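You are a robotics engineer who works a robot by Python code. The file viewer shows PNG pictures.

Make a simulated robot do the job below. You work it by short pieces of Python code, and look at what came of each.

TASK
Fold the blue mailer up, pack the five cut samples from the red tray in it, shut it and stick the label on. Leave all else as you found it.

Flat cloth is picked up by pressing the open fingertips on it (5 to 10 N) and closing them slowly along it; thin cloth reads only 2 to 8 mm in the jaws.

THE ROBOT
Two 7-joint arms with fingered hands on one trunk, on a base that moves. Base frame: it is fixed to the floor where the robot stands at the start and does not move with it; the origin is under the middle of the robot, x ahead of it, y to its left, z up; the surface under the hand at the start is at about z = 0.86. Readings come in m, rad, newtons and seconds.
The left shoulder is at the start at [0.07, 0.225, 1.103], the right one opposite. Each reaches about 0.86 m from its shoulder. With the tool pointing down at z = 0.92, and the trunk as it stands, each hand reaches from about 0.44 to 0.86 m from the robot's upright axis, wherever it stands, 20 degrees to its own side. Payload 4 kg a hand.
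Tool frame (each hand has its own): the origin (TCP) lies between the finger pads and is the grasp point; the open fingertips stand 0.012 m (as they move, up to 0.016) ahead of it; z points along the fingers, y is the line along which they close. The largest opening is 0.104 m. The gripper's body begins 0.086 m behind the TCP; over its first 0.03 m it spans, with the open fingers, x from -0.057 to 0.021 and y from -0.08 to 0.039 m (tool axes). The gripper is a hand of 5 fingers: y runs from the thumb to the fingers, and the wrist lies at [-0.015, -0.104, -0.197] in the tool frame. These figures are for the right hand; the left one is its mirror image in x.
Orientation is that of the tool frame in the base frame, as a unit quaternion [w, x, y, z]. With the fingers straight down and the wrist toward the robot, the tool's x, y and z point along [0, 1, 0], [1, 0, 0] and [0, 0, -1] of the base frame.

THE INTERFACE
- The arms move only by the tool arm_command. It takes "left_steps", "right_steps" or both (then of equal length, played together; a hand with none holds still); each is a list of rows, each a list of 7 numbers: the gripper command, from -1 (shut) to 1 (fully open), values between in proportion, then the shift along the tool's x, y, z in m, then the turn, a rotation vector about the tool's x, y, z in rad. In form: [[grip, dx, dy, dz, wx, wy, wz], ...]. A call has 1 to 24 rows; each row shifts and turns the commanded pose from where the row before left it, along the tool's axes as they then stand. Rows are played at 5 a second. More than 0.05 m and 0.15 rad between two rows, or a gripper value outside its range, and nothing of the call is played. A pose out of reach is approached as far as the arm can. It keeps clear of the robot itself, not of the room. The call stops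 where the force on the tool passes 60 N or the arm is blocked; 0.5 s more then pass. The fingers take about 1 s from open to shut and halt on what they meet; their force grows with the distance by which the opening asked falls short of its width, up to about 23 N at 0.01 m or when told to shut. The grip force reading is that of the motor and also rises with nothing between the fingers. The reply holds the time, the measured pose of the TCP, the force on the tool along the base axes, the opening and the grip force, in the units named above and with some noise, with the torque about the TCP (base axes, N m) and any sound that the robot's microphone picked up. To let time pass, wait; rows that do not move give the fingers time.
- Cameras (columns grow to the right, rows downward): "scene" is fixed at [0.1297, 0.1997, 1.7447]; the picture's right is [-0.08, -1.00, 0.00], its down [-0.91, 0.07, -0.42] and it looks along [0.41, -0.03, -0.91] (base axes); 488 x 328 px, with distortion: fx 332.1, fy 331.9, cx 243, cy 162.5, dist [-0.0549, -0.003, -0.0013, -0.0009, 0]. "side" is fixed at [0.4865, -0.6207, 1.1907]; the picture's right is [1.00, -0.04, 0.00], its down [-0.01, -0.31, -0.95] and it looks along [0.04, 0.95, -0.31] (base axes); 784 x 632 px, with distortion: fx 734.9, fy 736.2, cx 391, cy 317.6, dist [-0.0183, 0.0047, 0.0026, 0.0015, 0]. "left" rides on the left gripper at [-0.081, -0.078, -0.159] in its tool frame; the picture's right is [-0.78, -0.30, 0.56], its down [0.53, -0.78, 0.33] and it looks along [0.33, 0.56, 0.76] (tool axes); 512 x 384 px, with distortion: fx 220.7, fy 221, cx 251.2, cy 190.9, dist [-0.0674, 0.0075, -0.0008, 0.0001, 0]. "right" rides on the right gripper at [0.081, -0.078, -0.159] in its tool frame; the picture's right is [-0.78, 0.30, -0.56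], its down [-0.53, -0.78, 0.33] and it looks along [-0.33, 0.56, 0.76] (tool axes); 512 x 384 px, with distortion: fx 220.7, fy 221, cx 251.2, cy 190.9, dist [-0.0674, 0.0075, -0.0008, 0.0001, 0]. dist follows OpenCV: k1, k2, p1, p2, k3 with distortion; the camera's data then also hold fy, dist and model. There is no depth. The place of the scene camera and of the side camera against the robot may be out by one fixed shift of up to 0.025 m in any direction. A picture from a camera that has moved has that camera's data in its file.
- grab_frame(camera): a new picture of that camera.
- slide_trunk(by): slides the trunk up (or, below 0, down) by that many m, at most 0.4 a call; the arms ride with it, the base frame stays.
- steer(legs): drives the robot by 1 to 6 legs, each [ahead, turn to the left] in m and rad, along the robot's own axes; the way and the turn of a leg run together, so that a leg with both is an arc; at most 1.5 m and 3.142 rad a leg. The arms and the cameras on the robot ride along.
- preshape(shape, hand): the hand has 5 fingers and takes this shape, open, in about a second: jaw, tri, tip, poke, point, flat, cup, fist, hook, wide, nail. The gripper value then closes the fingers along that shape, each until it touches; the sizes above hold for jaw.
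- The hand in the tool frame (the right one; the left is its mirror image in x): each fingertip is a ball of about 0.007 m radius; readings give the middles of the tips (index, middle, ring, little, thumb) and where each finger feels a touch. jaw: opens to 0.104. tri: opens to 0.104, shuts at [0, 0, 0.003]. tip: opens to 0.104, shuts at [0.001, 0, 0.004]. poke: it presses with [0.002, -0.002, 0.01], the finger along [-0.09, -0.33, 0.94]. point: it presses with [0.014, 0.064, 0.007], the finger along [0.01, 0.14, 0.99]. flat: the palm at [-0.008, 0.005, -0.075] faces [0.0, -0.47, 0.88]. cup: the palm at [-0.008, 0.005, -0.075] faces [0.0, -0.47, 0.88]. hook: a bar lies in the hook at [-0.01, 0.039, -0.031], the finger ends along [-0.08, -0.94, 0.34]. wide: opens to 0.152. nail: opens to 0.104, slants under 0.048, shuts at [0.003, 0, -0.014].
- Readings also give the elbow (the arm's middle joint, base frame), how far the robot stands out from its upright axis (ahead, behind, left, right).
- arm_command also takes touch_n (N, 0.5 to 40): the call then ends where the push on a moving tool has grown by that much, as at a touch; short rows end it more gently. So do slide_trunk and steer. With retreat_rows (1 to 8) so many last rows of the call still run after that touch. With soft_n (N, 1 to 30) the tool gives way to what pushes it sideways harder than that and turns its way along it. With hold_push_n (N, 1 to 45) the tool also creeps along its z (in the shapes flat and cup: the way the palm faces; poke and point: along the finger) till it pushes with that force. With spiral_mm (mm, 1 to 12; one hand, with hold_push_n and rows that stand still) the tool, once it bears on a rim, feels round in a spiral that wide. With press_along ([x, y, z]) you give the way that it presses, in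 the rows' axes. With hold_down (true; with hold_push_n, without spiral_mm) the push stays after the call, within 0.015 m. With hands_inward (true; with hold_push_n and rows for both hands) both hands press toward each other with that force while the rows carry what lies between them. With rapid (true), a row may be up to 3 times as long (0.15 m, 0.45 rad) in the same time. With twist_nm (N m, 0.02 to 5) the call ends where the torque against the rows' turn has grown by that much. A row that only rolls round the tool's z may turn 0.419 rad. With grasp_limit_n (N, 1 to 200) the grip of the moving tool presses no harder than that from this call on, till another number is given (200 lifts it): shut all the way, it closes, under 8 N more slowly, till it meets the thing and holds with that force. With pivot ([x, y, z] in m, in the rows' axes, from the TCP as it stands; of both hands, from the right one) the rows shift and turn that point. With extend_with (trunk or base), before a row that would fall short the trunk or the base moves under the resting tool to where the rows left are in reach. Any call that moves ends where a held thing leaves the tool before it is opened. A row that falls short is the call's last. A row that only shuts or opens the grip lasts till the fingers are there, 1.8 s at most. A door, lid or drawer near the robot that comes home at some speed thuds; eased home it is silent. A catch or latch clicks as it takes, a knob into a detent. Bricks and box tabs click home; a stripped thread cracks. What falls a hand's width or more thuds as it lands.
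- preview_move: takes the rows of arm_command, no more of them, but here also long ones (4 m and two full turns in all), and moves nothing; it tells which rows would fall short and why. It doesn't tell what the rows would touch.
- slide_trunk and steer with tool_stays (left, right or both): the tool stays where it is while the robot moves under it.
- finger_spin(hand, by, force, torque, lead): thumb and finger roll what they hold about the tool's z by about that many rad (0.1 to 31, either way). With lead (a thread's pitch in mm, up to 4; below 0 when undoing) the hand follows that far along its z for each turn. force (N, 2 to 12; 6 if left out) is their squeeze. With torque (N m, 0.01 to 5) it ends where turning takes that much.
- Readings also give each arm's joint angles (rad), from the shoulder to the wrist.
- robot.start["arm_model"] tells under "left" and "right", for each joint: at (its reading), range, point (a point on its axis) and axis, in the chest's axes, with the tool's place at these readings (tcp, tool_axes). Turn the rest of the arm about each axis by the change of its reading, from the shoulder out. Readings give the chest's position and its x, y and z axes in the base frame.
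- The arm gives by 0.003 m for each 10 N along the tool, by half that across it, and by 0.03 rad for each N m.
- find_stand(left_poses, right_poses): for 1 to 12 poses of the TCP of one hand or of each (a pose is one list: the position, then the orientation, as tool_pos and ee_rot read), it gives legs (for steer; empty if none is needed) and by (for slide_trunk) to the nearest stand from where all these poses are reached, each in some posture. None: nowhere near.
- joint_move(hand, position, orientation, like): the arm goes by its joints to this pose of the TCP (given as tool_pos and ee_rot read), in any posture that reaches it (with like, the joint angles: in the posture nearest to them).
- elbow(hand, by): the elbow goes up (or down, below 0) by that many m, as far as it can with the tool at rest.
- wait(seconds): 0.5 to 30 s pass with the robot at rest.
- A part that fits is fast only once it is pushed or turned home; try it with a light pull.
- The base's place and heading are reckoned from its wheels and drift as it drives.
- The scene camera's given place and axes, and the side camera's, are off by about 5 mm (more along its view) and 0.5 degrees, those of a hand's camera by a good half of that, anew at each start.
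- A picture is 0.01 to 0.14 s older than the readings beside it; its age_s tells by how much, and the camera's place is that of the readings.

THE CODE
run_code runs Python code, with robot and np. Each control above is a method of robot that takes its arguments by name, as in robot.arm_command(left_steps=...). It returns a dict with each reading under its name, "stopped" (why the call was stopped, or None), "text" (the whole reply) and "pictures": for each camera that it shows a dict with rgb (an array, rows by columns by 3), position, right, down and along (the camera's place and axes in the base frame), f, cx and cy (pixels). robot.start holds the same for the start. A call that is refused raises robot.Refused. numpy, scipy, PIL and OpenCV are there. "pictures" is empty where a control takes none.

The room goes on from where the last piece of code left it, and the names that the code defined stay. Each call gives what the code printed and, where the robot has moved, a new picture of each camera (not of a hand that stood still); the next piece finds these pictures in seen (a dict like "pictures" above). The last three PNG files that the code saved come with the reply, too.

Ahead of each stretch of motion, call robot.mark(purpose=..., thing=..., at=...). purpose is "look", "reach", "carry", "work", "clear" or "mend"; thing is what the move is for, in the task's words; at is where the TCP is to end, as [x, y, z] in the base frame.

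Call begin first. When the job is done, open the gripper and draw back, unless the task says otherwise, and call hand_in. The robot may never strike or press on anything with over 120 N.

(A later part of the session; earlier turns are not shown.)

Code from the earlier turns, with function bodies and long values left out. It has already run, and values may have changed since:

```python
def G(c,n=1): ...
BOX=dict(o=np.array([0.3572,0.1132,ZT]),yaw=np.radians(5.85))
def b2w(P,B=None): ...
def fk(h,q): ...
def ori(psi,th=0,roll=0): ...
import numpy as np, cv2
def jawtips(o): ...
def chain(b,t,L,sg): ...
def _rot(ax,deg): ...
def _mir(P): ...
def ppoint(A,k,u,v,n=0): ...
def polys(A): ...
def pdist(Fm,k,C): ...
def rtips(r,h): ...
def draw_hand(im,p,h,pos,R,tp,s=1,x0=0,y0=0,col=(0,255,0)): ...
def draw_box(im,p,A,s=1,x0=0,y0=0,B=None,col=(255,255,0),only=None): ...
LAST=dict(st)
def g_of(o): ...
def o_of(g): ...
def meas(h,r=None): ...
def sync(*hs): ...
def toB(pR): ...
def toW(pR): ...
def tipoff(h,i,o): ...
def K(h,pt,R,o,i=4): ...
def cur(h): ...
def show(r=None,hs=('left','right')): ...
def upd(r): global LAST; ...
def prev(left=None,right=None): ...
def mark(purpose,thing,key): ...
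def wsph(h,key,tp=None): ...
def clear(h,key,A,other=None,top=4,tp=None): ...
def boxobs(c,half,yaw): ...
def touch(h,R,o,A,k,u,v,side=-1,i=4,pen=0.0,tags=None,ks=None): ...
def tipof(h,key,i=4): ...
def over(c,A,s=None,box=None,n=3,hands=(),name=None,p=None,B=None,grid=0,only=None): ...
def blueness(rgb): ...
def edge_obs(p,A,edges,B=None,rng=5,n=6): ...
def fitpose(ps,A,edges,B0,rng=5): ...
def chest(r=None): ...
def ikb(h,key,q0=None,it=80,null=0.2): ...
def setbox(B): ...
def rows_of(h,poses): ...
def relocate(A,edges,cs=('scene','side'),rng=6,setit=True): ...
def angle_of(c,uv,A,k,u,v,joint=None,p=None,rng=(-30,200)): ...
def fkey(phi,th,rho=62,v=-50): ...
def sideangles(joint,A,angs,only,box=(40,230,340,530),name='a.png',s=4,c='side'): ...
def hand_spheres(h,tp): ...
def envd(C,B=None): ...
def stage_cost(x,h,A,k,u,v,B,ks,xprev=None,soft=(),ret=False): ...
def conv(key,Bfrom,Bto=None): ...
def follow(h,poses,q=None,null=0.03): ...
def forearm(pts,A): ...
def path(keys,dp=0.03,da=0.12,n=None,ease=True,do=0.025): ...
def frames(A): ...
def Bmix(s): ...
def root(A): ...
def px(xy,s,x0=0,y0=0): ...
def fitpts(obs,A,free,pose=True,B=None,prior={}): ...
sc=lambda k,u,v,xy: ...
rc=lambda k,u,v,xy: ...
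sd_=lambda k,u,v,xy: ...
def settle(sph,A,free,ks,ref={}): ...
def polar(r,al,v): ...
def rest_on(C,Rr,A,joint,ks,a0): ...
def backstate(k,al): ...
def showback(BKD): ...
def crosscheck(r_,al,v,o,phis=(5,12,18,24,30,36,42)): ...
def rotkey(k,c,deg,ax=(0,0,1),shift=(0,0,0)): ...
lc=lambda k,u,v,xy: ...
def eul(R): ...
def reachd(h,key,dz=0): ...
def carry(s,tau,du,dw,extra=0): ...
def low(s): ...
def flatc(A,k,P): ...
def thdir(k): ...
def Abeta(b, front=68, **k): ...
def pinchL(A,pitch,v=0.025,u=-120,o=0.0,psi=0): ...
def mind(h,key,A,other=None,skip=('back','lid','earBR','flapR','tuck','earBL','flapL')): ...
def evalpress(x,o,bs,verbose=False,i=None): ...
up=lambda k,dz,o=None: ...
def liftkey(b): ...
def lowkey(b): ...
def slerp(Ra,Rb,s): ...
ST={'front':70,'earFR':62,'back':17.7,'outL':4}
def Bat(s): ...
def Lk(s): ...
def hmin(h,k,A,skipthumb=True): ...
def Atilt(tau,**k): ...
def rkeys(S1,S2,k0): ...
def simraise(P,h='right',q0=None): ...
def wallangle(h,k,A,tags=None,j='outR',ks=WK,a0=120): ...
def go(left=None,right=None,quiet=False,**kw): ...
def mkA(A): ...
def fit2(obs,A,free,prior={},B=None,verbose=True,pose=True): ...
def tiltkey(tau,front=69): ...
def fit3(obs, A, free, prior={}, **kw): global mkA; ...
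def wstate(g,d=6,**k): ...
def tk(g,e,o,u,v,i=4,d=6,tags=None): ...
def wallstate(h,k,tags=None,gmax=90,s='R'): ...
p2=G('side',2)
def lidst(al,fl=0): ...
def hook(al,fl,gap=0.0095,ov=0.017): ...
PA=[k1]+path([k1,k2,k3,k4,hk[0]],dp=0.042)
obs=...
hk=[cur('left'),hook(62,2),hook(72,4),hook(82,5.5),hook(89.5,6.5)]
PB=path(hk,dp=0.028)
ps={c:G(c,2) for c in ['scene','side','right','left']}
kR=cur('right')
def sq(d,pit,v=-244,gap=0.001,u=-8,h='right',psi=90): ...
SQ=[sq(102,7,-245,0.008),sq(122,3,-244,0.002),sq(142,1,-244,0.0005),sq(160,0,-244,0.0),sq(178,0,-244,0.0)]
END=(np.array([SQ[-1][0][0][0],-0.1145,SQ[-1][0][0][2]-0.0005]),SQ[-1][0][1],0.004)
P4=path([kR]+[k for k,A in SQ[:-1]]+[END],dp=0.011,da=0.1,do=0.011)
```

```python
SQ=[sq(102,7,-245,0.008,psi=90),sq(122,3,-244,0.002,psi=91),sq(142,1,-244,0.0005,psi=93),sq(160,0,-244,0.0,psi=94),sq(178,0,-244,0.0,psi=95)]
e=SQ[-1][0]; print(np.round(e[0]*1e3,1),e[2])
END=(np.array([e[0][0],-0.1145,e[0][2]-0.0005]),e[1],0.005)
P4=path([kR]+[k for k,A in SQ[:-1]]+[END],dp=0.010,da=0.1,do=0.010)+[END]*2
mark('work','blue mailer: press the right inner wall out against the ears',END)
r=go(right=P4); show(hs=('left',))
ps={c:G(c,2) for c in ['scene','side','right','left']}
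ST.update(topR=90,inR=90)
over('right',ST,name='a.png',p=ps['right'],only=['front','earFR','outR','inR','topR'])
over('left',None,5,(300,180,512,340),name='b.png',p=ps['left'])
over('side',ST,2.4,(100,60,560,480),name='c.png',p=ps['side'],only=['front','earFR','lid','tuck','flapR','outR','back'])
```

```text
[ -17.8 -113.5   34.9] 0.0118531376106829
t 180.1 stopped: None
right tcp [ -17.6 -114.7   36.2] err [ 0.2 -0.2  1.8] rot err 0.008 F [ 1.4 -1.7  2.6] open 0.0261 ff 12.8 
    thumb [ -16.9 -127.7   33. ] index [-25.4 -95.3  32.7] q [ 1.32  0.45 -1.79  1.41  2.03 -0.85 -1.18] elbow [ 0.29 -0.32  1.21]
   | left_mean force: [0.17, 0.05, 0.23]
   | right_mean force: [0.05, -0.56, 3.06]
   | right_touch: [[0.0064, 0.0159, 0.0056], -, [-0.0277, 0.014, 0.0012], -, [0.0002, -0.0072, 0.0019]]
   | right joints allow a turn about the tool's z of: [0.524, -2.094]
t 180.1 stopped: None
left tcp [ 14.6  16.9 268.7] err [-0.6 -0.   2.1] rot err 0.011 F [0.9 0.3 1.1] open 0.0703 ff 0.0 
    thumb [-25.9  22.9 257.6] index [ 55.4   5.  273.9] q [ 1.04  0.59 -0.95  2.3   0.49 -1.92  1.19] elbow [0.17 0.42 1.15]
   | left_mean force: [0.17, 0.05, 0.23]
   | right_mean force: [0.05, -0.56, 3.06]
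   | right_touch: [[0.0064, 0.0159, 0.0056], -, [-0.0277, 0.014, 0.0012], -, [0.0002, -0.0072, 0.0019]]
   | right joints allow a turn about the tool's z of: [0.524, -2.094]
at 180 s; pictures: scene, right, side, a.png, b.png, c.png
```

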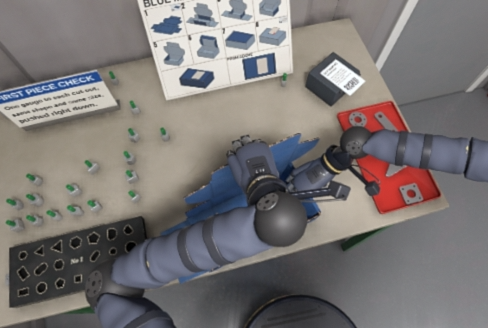

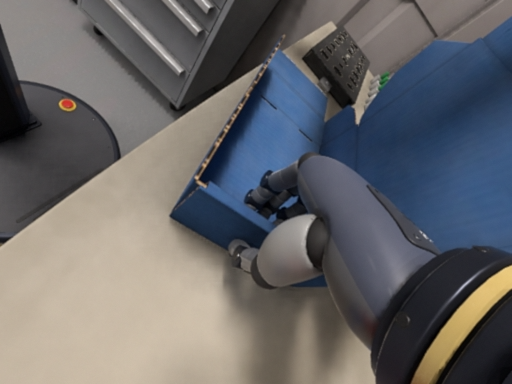

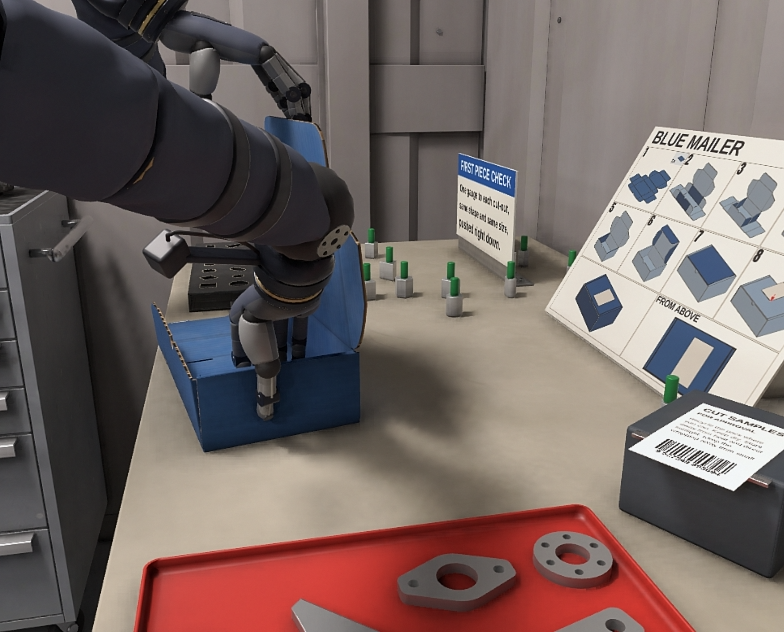

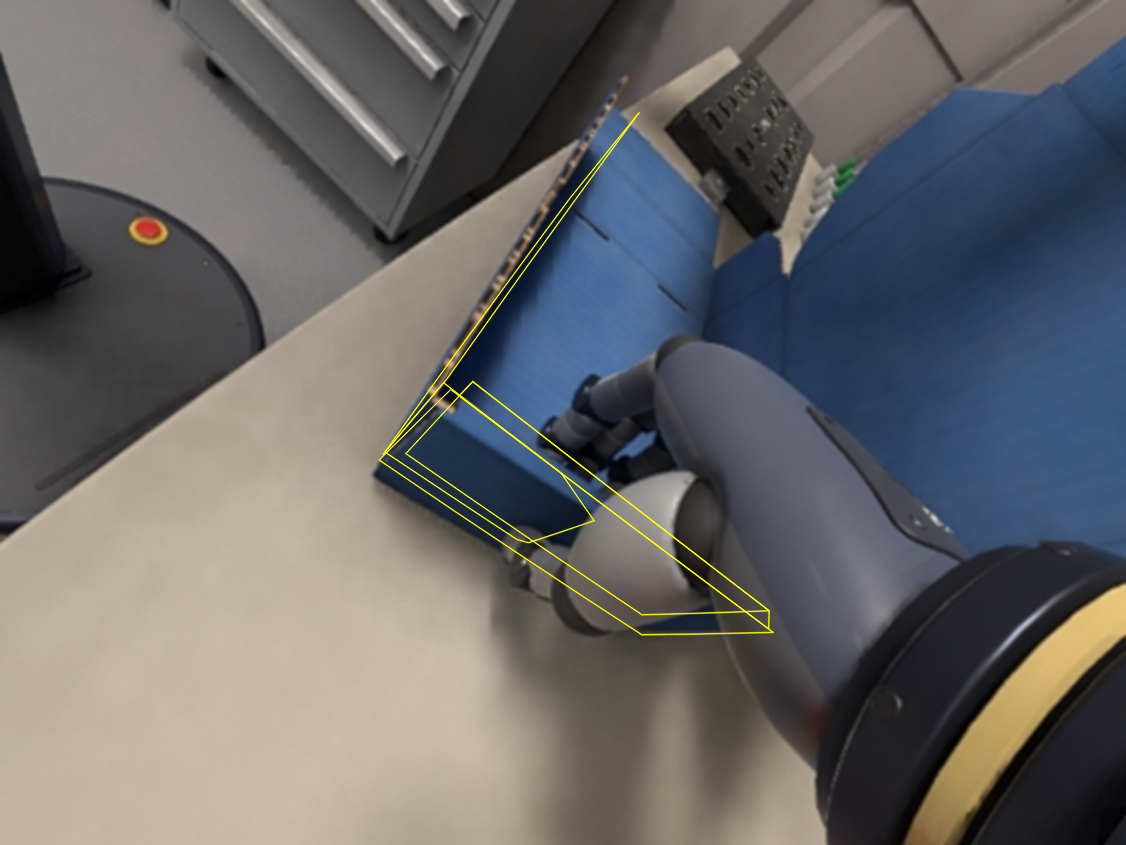

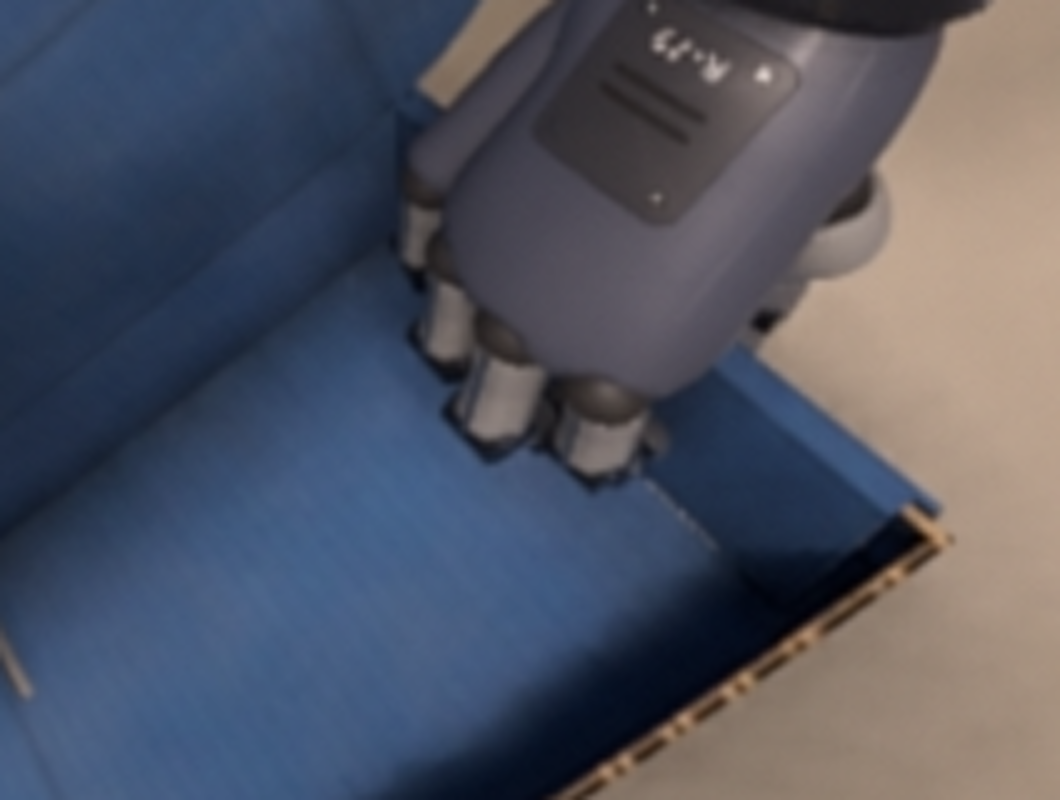

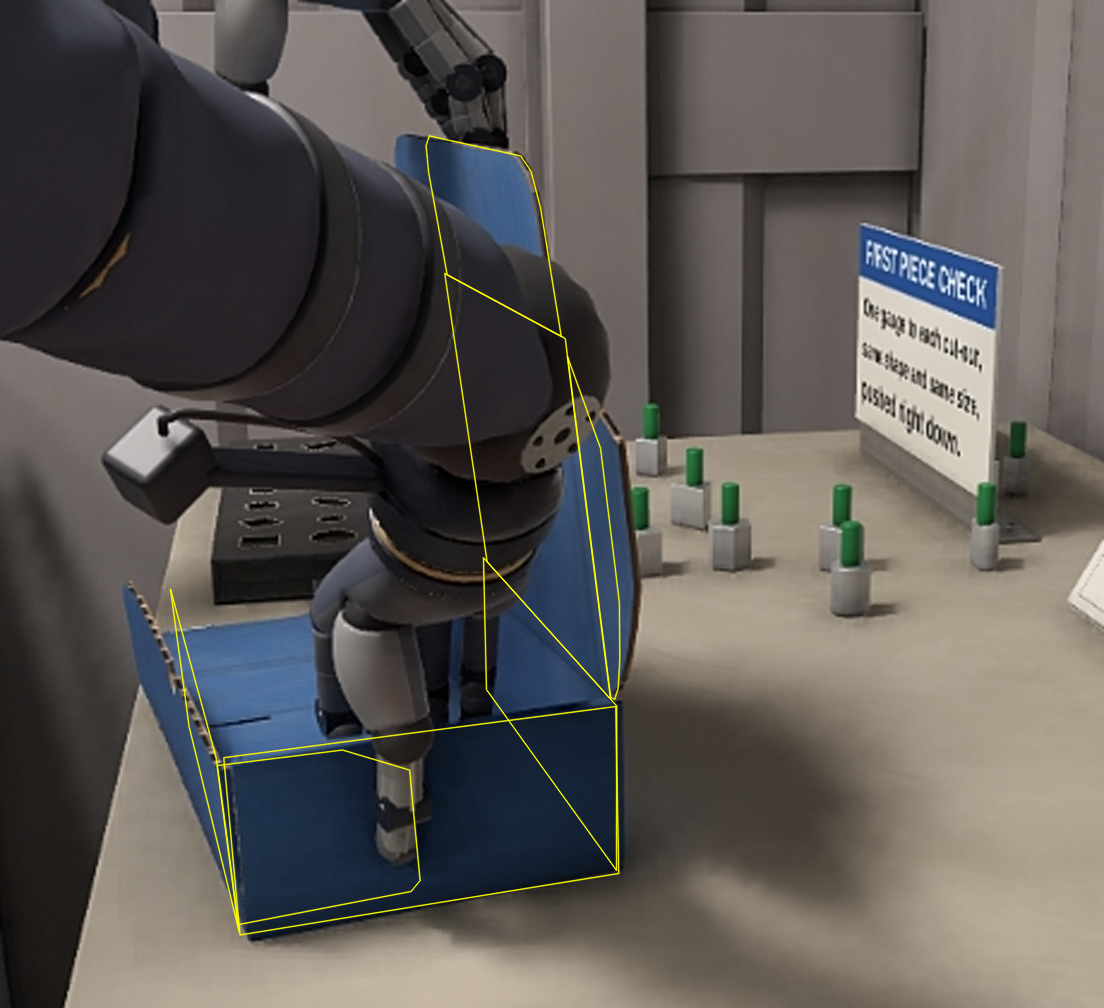

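```python
r=upd(robot.wait(seconds=0.5)); show(); print(np.round(rtips(LAST,'right')*1e3,1))
ps={c:G(c,4) for c in ['scene','side','right','left']}
over('right',None,6,(150,130,330,290),name='a.png',p=ps['right'])
over('left',None,7,(370,220,512,330),name='b.png',p=ps['left'])
over('side',None,4,(140,290,400,470),name='c.png',p=ps['side'])
```

```text
t 180.6 stopped: None
left tcp [ 14.7  17.  268.7] err [-0.5  0.1  2.1] rot err 0.011 F [ 1.7  0.6 -0.4] open 0.071 ff 0.1 
    thumb [-25.8  23.  257.6] index [ 56.8   5.8 273.1] q [ 1.04  0.59 -0.95  2.3   0.49 -1.92  1.19] elbow [0.17 0.42 1.15]
right tcp [ -17.4 -114.5   36.4] err [ 0.4 -0.   2. ] rot err 0.008 F [0.3 0.4 3.9] open 0.0239 ff 17.3 
    thumb [ -17.3 -126.1   35. ] index [-25.2 -95.1  32.9] q [ 1.32  0.45 -1.79  1.41  2.03 -0.85 -1.18] elbow [ 0.29 -0.32  1.21]
   | left_mean force: [0.7, 0.41, -0.03]
   | left_touch: [[-0.0073, 0.0364, 0.0031], -, -, -, -]
   | right_mean force: [0.55, -0.7, 3.06]
   | right_touch: [[0.0066, 0.0157, 0.0052], [-0.0109, 0.0145, 0.0046], [-0.0284, 0.0138, 0.0012], -, [0.0014, -0.0068, 0.0029]]
[[  6.2  20.    3.6]
 [-11.1  21.    3. ]
 [-28.2  18.8  -0.3]
 [-43.1  18.6 -12.1]
 [  0.8 -11.5   1.4]]
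at 181 s; pictures: scene, side, a.png, b.png, c.png
```

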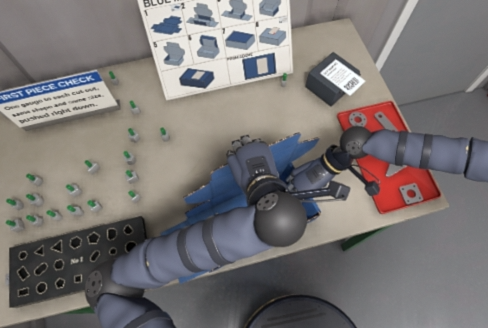

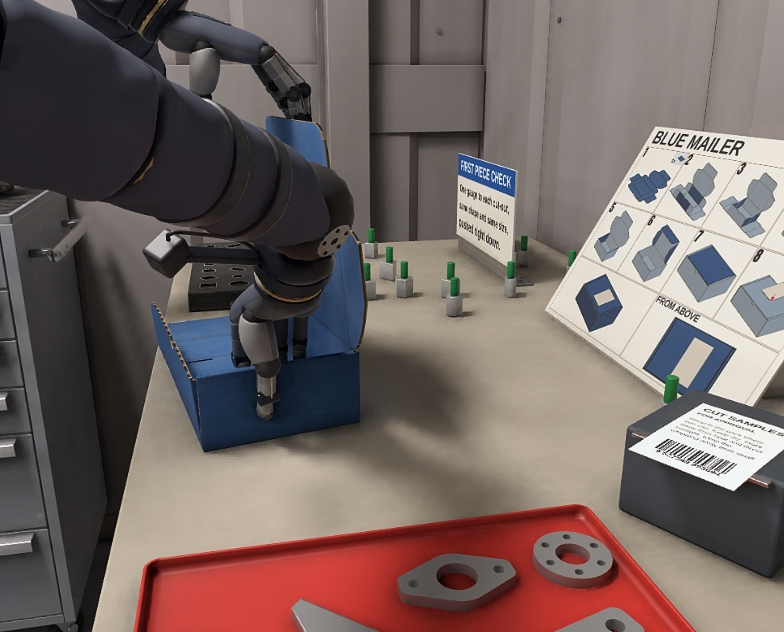

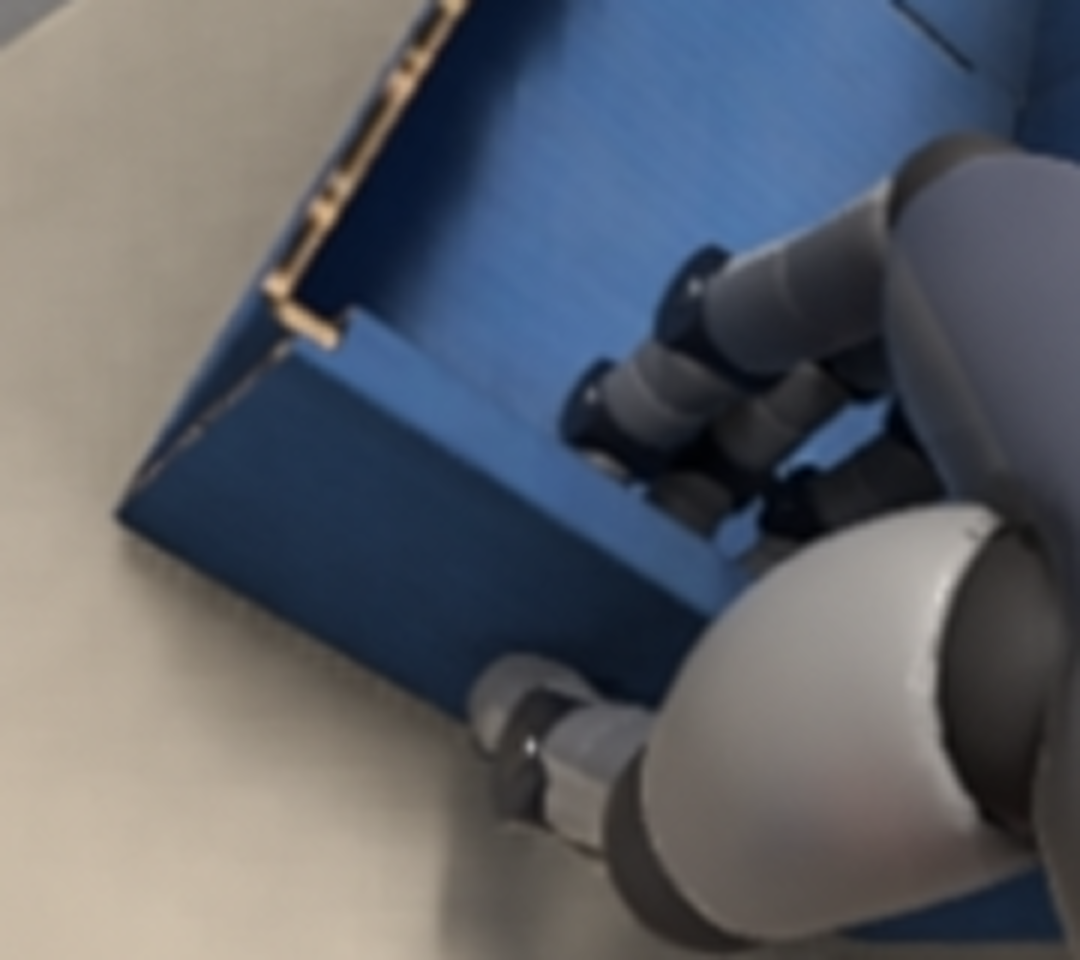

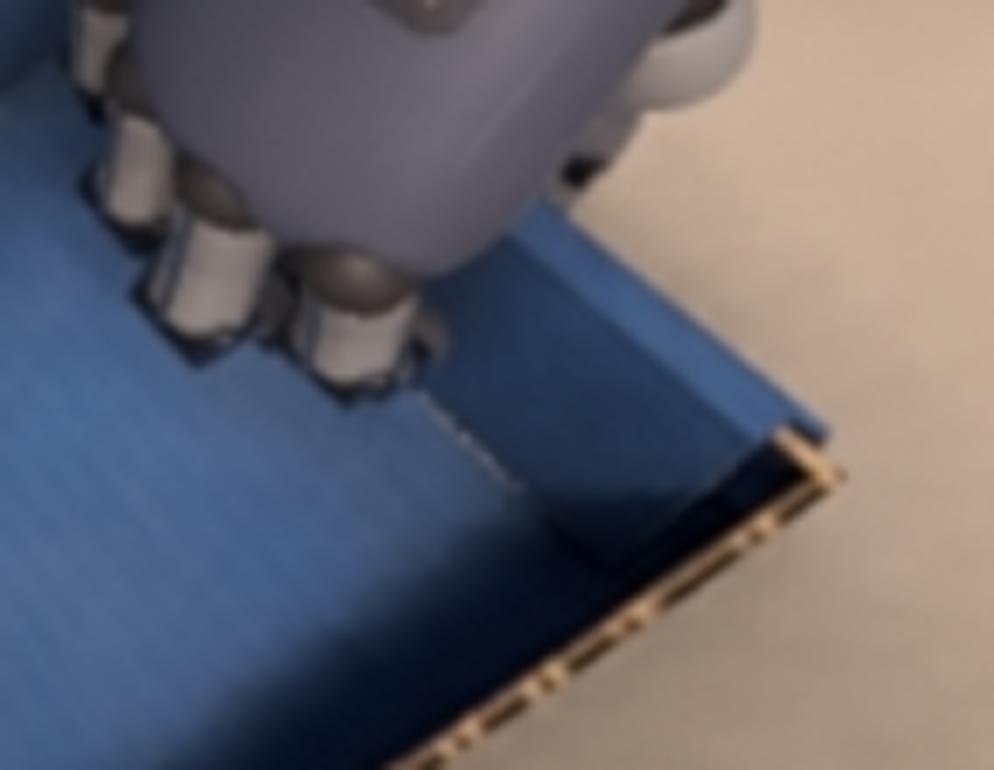

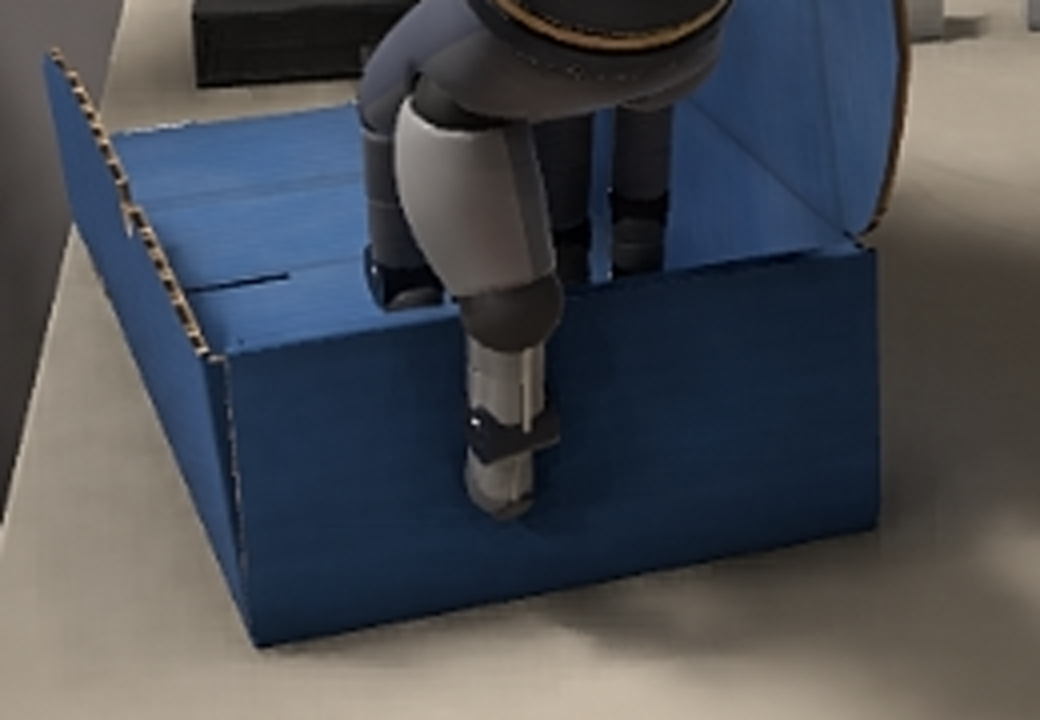

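```python
pr=lambda xy:px(xy,6,150,130); pl=lambda xy:px(xy,7,370,220); pS=lambda xy:px(xy,4,140,290)
obs=[(ps['side'],'outR',-77,-118,pS((256,645))),(ps['side'],'outR',77,-118,pS((878,525))),(ps['side'],'outR',77,-192,pS((876,250))),(ps['side'],'outR',-77,-192,pS((226,356))),(ps['side'],'earFL',-132,187,pS((50,58))),
     (ps['right'],'outR',-77,-118,pr((118,517))),(ps['right'],'outR',-77,-192,pr((292,345))),(ps['right'],'front',-150,-115,pr((275,290))),(ps['left'],'front',-150,-115,pl((838,478))),(ps['left'],'outR',-77,-192,pl((826,432)))]
ps['scene']=ps['scene']
A24,B24=fit2(obs,{**ST,'topR':90,'inR':76},['front','outR'])
setbox(B24)
A={**A24,'topR':90,'inR':76}
over('right',A,6,(150,130,330,290),name='a.png',p=ps['right'],only=['outR','topR','inR','front'])
over('left',A,7,(370,220,512,330),name='b.png',p=ps['left'],only=['outR','topR','inR','front'])
over('scene',A,4,(130,70,400,290),name='c.png',p=ps['scene'])
show()
```

```text
{'front': 85.3, 'outR': 88.9} o [0.3563 0.138  0.8603] yaw 21.35 res [-0.9  0.8 -1.1  0.7 -1.3  0.6  0.1 -0.7  0.2  2.   0.7 -0.3  3.1  0.2  0.2 -0.6  0.7 -1.7  0.3 -2.6]
t 180.6 stopped: None
left tcp [ 21.3  17.  268.7] err [-0.5  0.1  2.1] rot err 0.011 F [ 1.7  0.5 -0.4] open 0.071 ff 0.1 
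    thumb [-18.8  25.6 257.6] index [ 62.5   3.1 273.1] q [ 1.04  0.59 -0.95  2.3   0.49 -1.92  1.19] elbow [0.17 0.42 1.15]
right tcp [ -19.2 -112.2   36.4] err [ 0.4 -0.1  2. ] rot err 0.008 F [0.4 0.4 3.9] open 0.0239 ff 17.3 
    thumb [ -19.8 -123.7   35. ] index [-25.7 -92.3  32.9] q [ 1.32  0.45 -1.79  1.41  2.03 -0.85 -1.18] elbow [ 0.29 -0.32  1.21]
   | left_mean force: [0.7, 0.41, -0.03]
   | left_touch: [[-0.0073, 0.0364, 0.0031], -, -, -, -]
   | right_mean force: [0.55, -0.7, 3.06]
   | right_touch: [[0.0066, 0.0157, 0.0052], [-0.0109, 0.0145, 0.0046], [-0.0284, 0.0138, 0.0012], -, [0.0014, -0.0068, 0.0029]]
at 181 s; pictures: a.png, b.png, c.png
```

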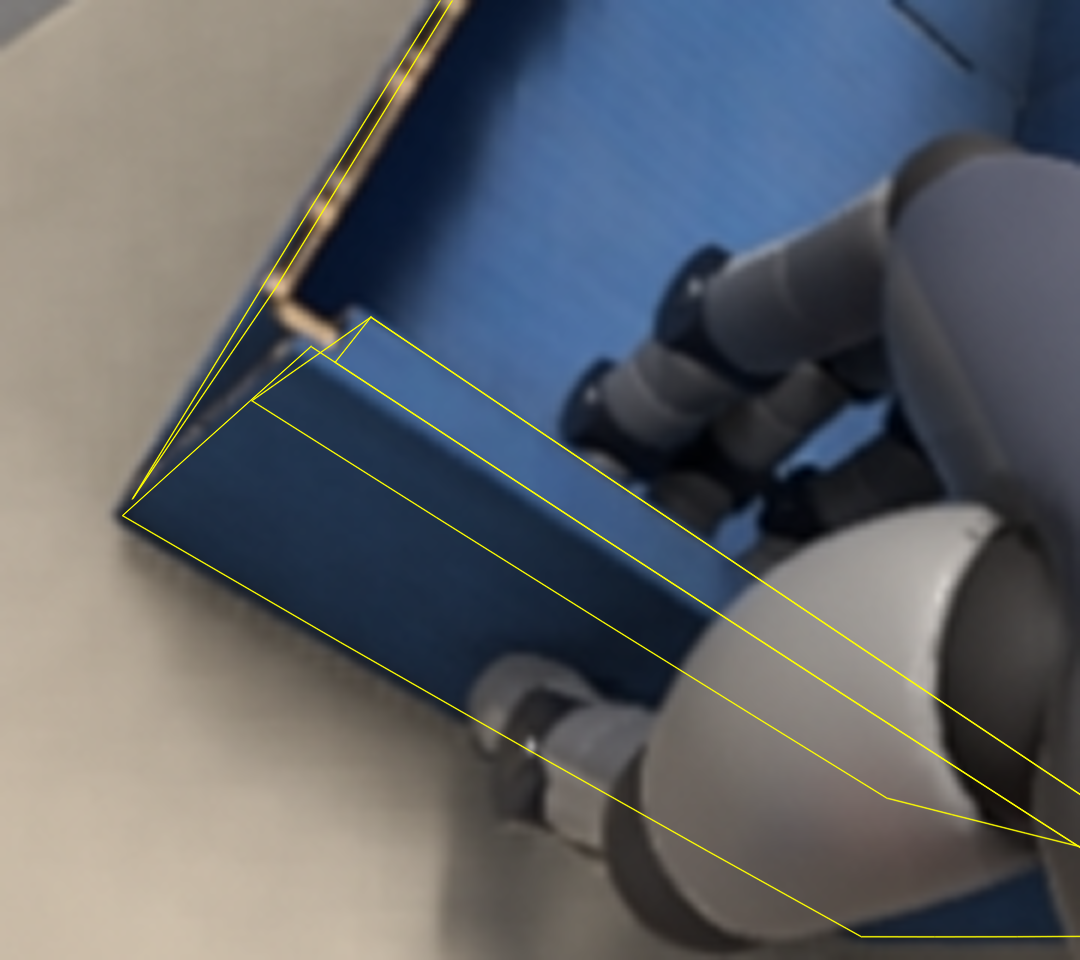

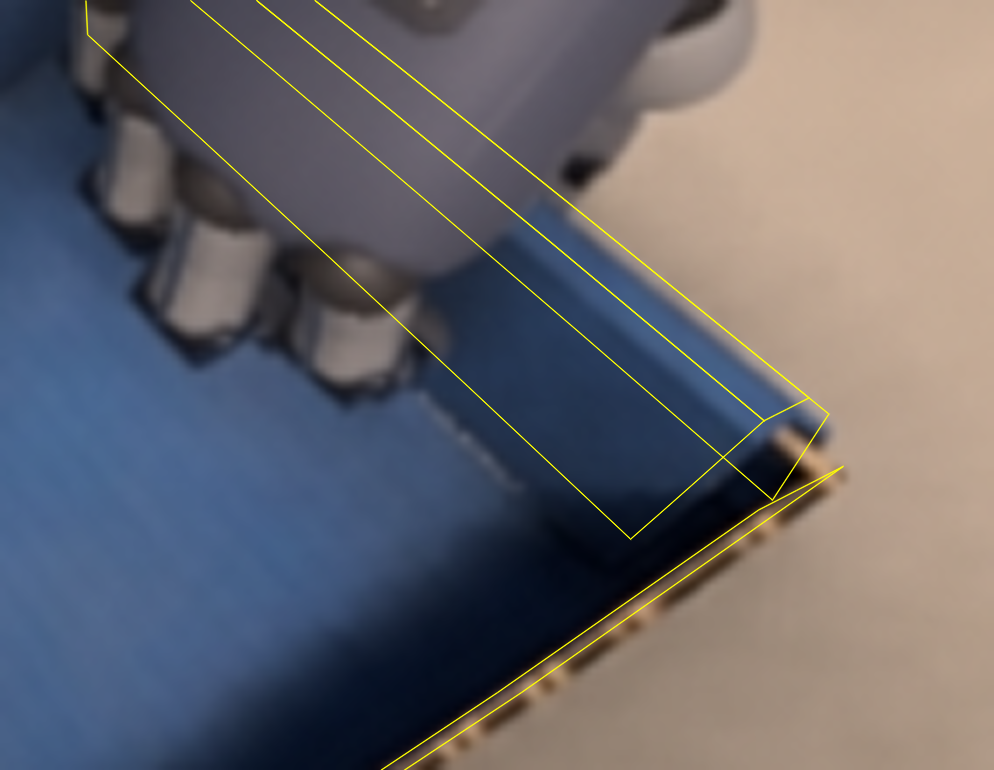

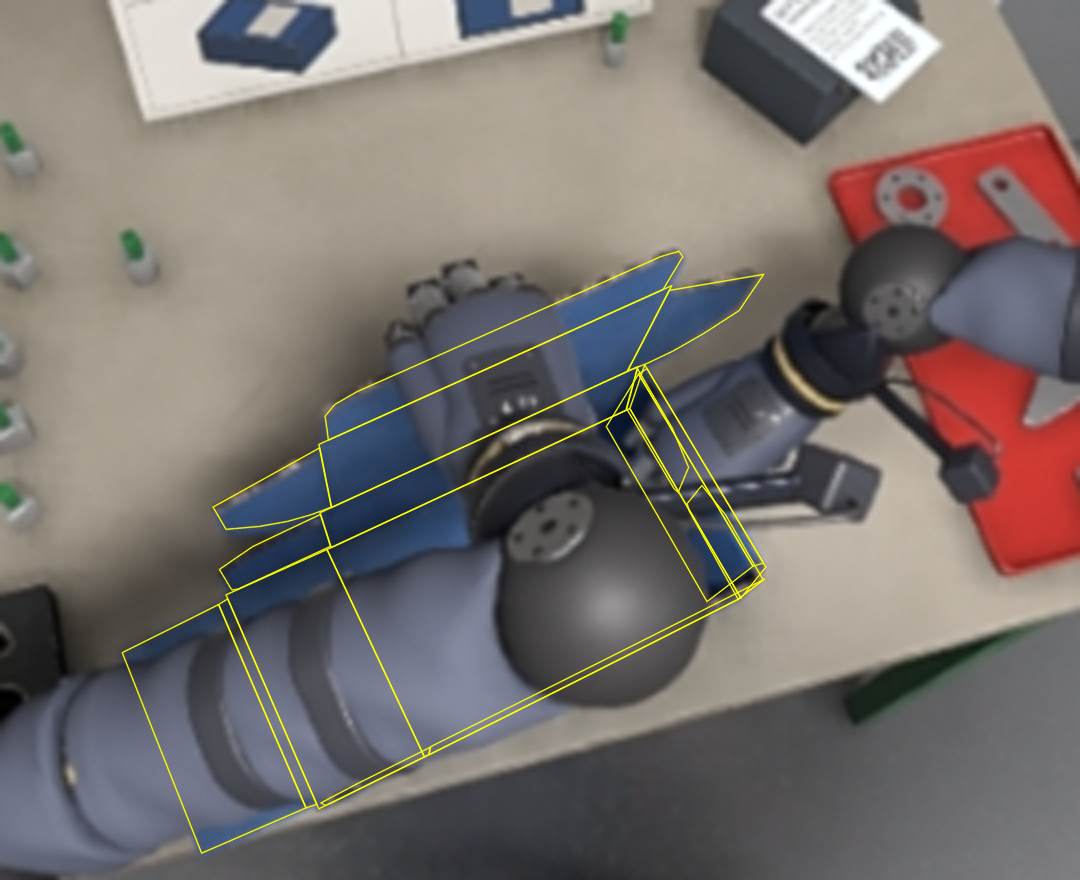

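```python
import inspect
ps={c:G(c,3) for c in ['scene','side','left','right']}
from PIL import Image
def sv(c,name,box=None,s=2):
    im=Image.fromarray(np.clip(ps[c]['rgb'],0,255).astype(np.uint8))
    if box: im=im.crop(box)
    im=im.resize((int(im.width*s),int(im.height*s)),Image.LANCZOS); im.save(name)
sv('scene','a.png',None,2.5); sv('side','b.png',None,1.6); sv('right','c.png',None,2.2)
show()
```

```text
t 180.6 stopped: None
left tcp [ 21.3  17.  268.7] err [-0.5  0.1  2.1] rot err 0.011 F [ 1.7  0.5 -0.4] open 0.071 ff 0.1 
    thumb [-18.8  25.6 257.6] index [ 62.5   3.1 273.1] q [ 1.04  0.59 -0.95  2.3   0.49 -1.92  1.19] elbow [0.17 0.42 1.15]
right tcp [ -19.2 -112.2   36.4] err [ 0.4 -0.1  2. ] rot err 0.008 F [0.4 0.4 3.9] open 0.0239 ff 17.3 
    thumb [ -19.8 -123.7   35. ] index [-25.7 -92.3  32.9] q [ 1.32  0.45 -1.79  1.41  2.03 -0.85 -1.18] elbow [ 0.29 -0.32  1.21]
   | left_mean force: [0.7, 0.41, -0.03]
   | left_touch: [[-0.0073, 0.0364, 0.0031], -, -, -, -]
   | right_mean force: [0.55, -0.7, 3.06]
   | right_touch: [[0.0066, 0.0157, 0.0052], [-0.0109, 0.0145, 0.0046], [-0.0284, 0.0138, 0.0012], -, [0.0014, -0.0068, 0.0029]]
at 181 s; pictures: a.png, b.png, c.png
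```

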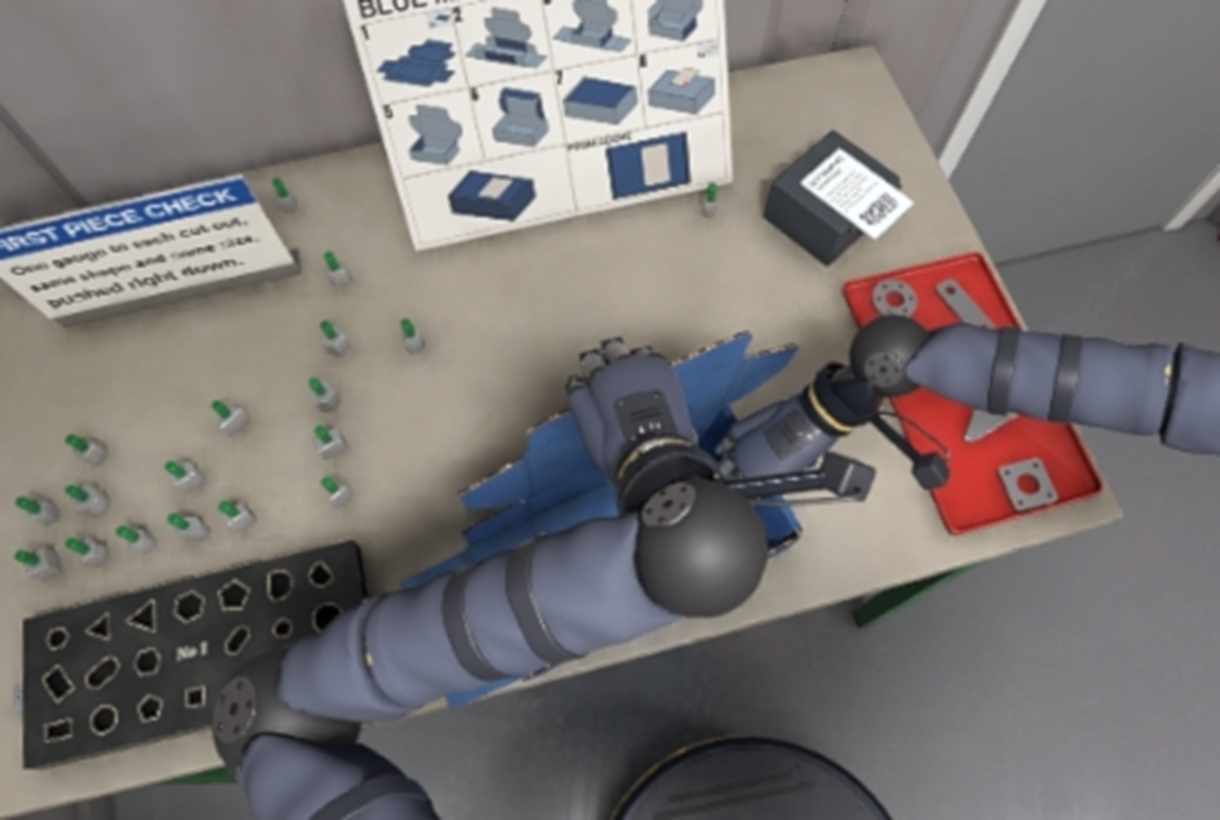

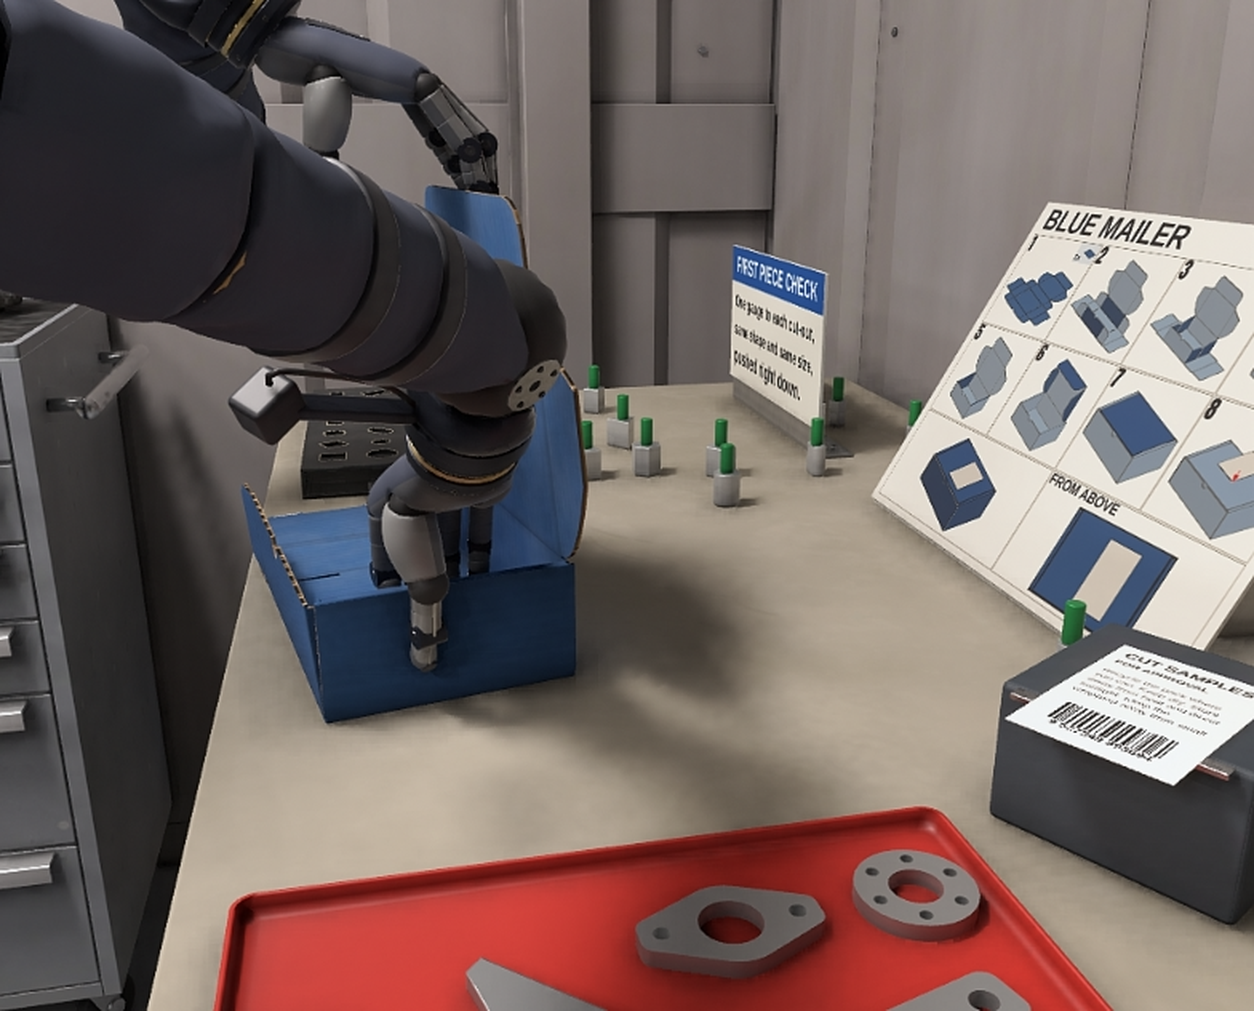

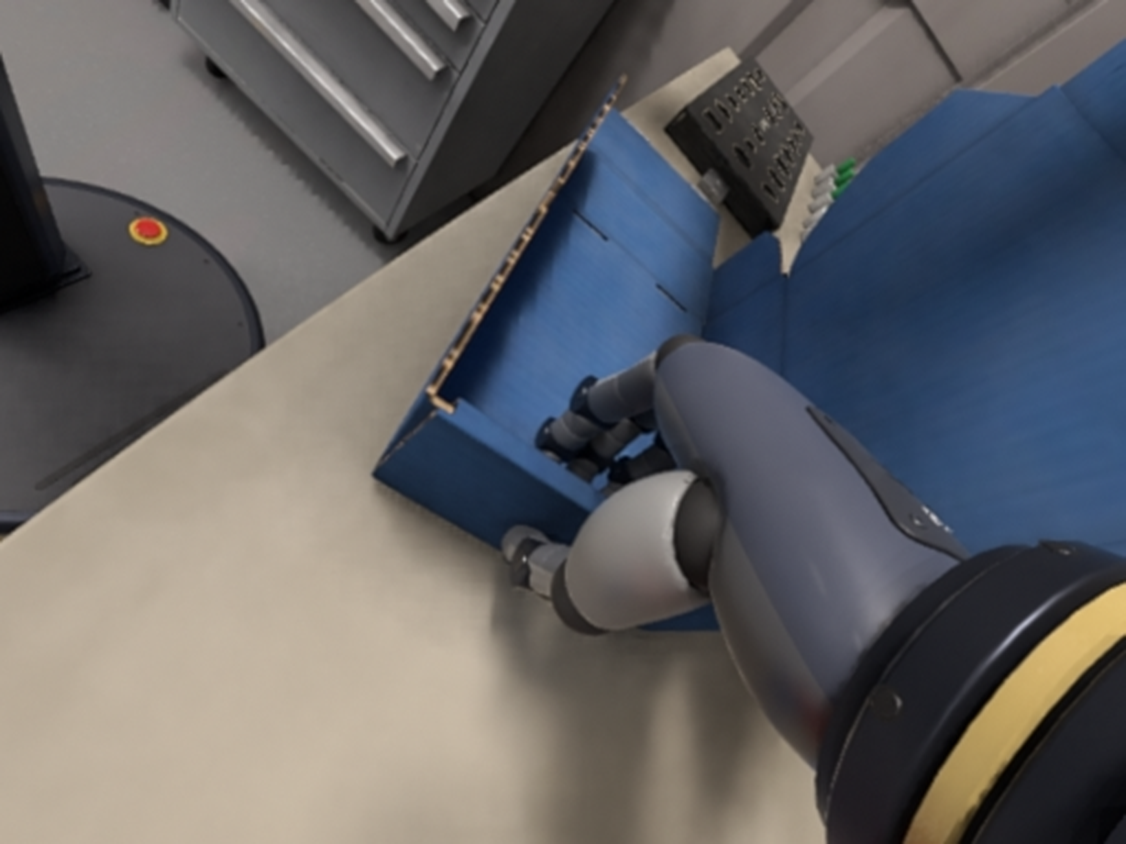

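```python
ps={c:G(c,8) for c in ['scene','side','left','right']}
sv('left','a.png',None,2.2); sv('side','b.png',(140,290,400,470),4.5); sv('right','c.png',(150,140,330,300),6)
print(LAST['text'])
```

```text
time_s: 180.6
left_tool_pos: [0.37, 0.1616, 1.129]
left_ee_rot: [0.062, 0.642, 0.76, 0.08]
left_contact_force: [1.4, 1.1, -0.4]
left_mean force: [0.7, 0.41, -0.03]
left_ft_torque: [-0.01, -0.02, 0.03]
left_opening: 0.071
left_finger_force: 0.1
left_shape: jaw
left_fingertips: [[-0.0052, 0.0432, 0.0043], [0.0103, 0.0424, 0.0043], [0.027, 0.0419, -0.001], [0.0434, 0.0444, -0.0126], [0.0002, -0.0424, 0.0026]]
left_touch: [[-0.0073, 0.0364, 0.0031], -, -, -, -]
left_joint angles: [1.037, 0.586, -0.951, 2.302, 0.487, -1.925, 1.19]
left_elbow: [0.1724, 0.4194, 1.1543]
right_tool_pos: [0.3793, 0.0265, 0.8967]
right_ee_rot: [0.0, -0.193, 0.981, 0.002]
right_contact_force: [0.2, 0.5, 3.9]
right_mean force: [0.55, -0.7, 3.06]
right_ft_torque: [0.04, 0.04, -0.02]
right_opening: 0.0239
right_finger_force: 17.3
right_shape: jaw
right_fingertips: [[0.0062, 0.02, 0.0036], [-0.0111, 0.021, 0.003], [-0.0282, 0.0188, -0.0003], [-0.0431, 0.0186, -0.0121], [0.0008, -0.0115, 0.0014]]
right_touch: [[0.0066, 0.0157, 0.0052], [-0.0109, 0.0145, 0.0046], [-0.0284, 0.0138, 0.0012], -, [0.0014, -0.0068, 0.0029]]
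right_joint angles: [1.316, 0.45, -1.792, 1.412, 2.028, -0.852, -1.185]
right_elbow: [0.2912, -0.319, 1.2069]
trunk travel left (down, up): [-0.782, 0.158]
robot x, y, heading: [-0.1081, -0.0071, 0.099]
stands out: [0.59, 0.27, 0.471, 0.425]
chest position: [-0.1068, -0.0053, 1.2883]
chest axes: [[0.9949, 0.1004, 0.0], [-0.1004, 0.9949, 0.0], [0.0001, 0.0, 1.0]]
at 181 s; pictures: a.png, b.png, c.png
```

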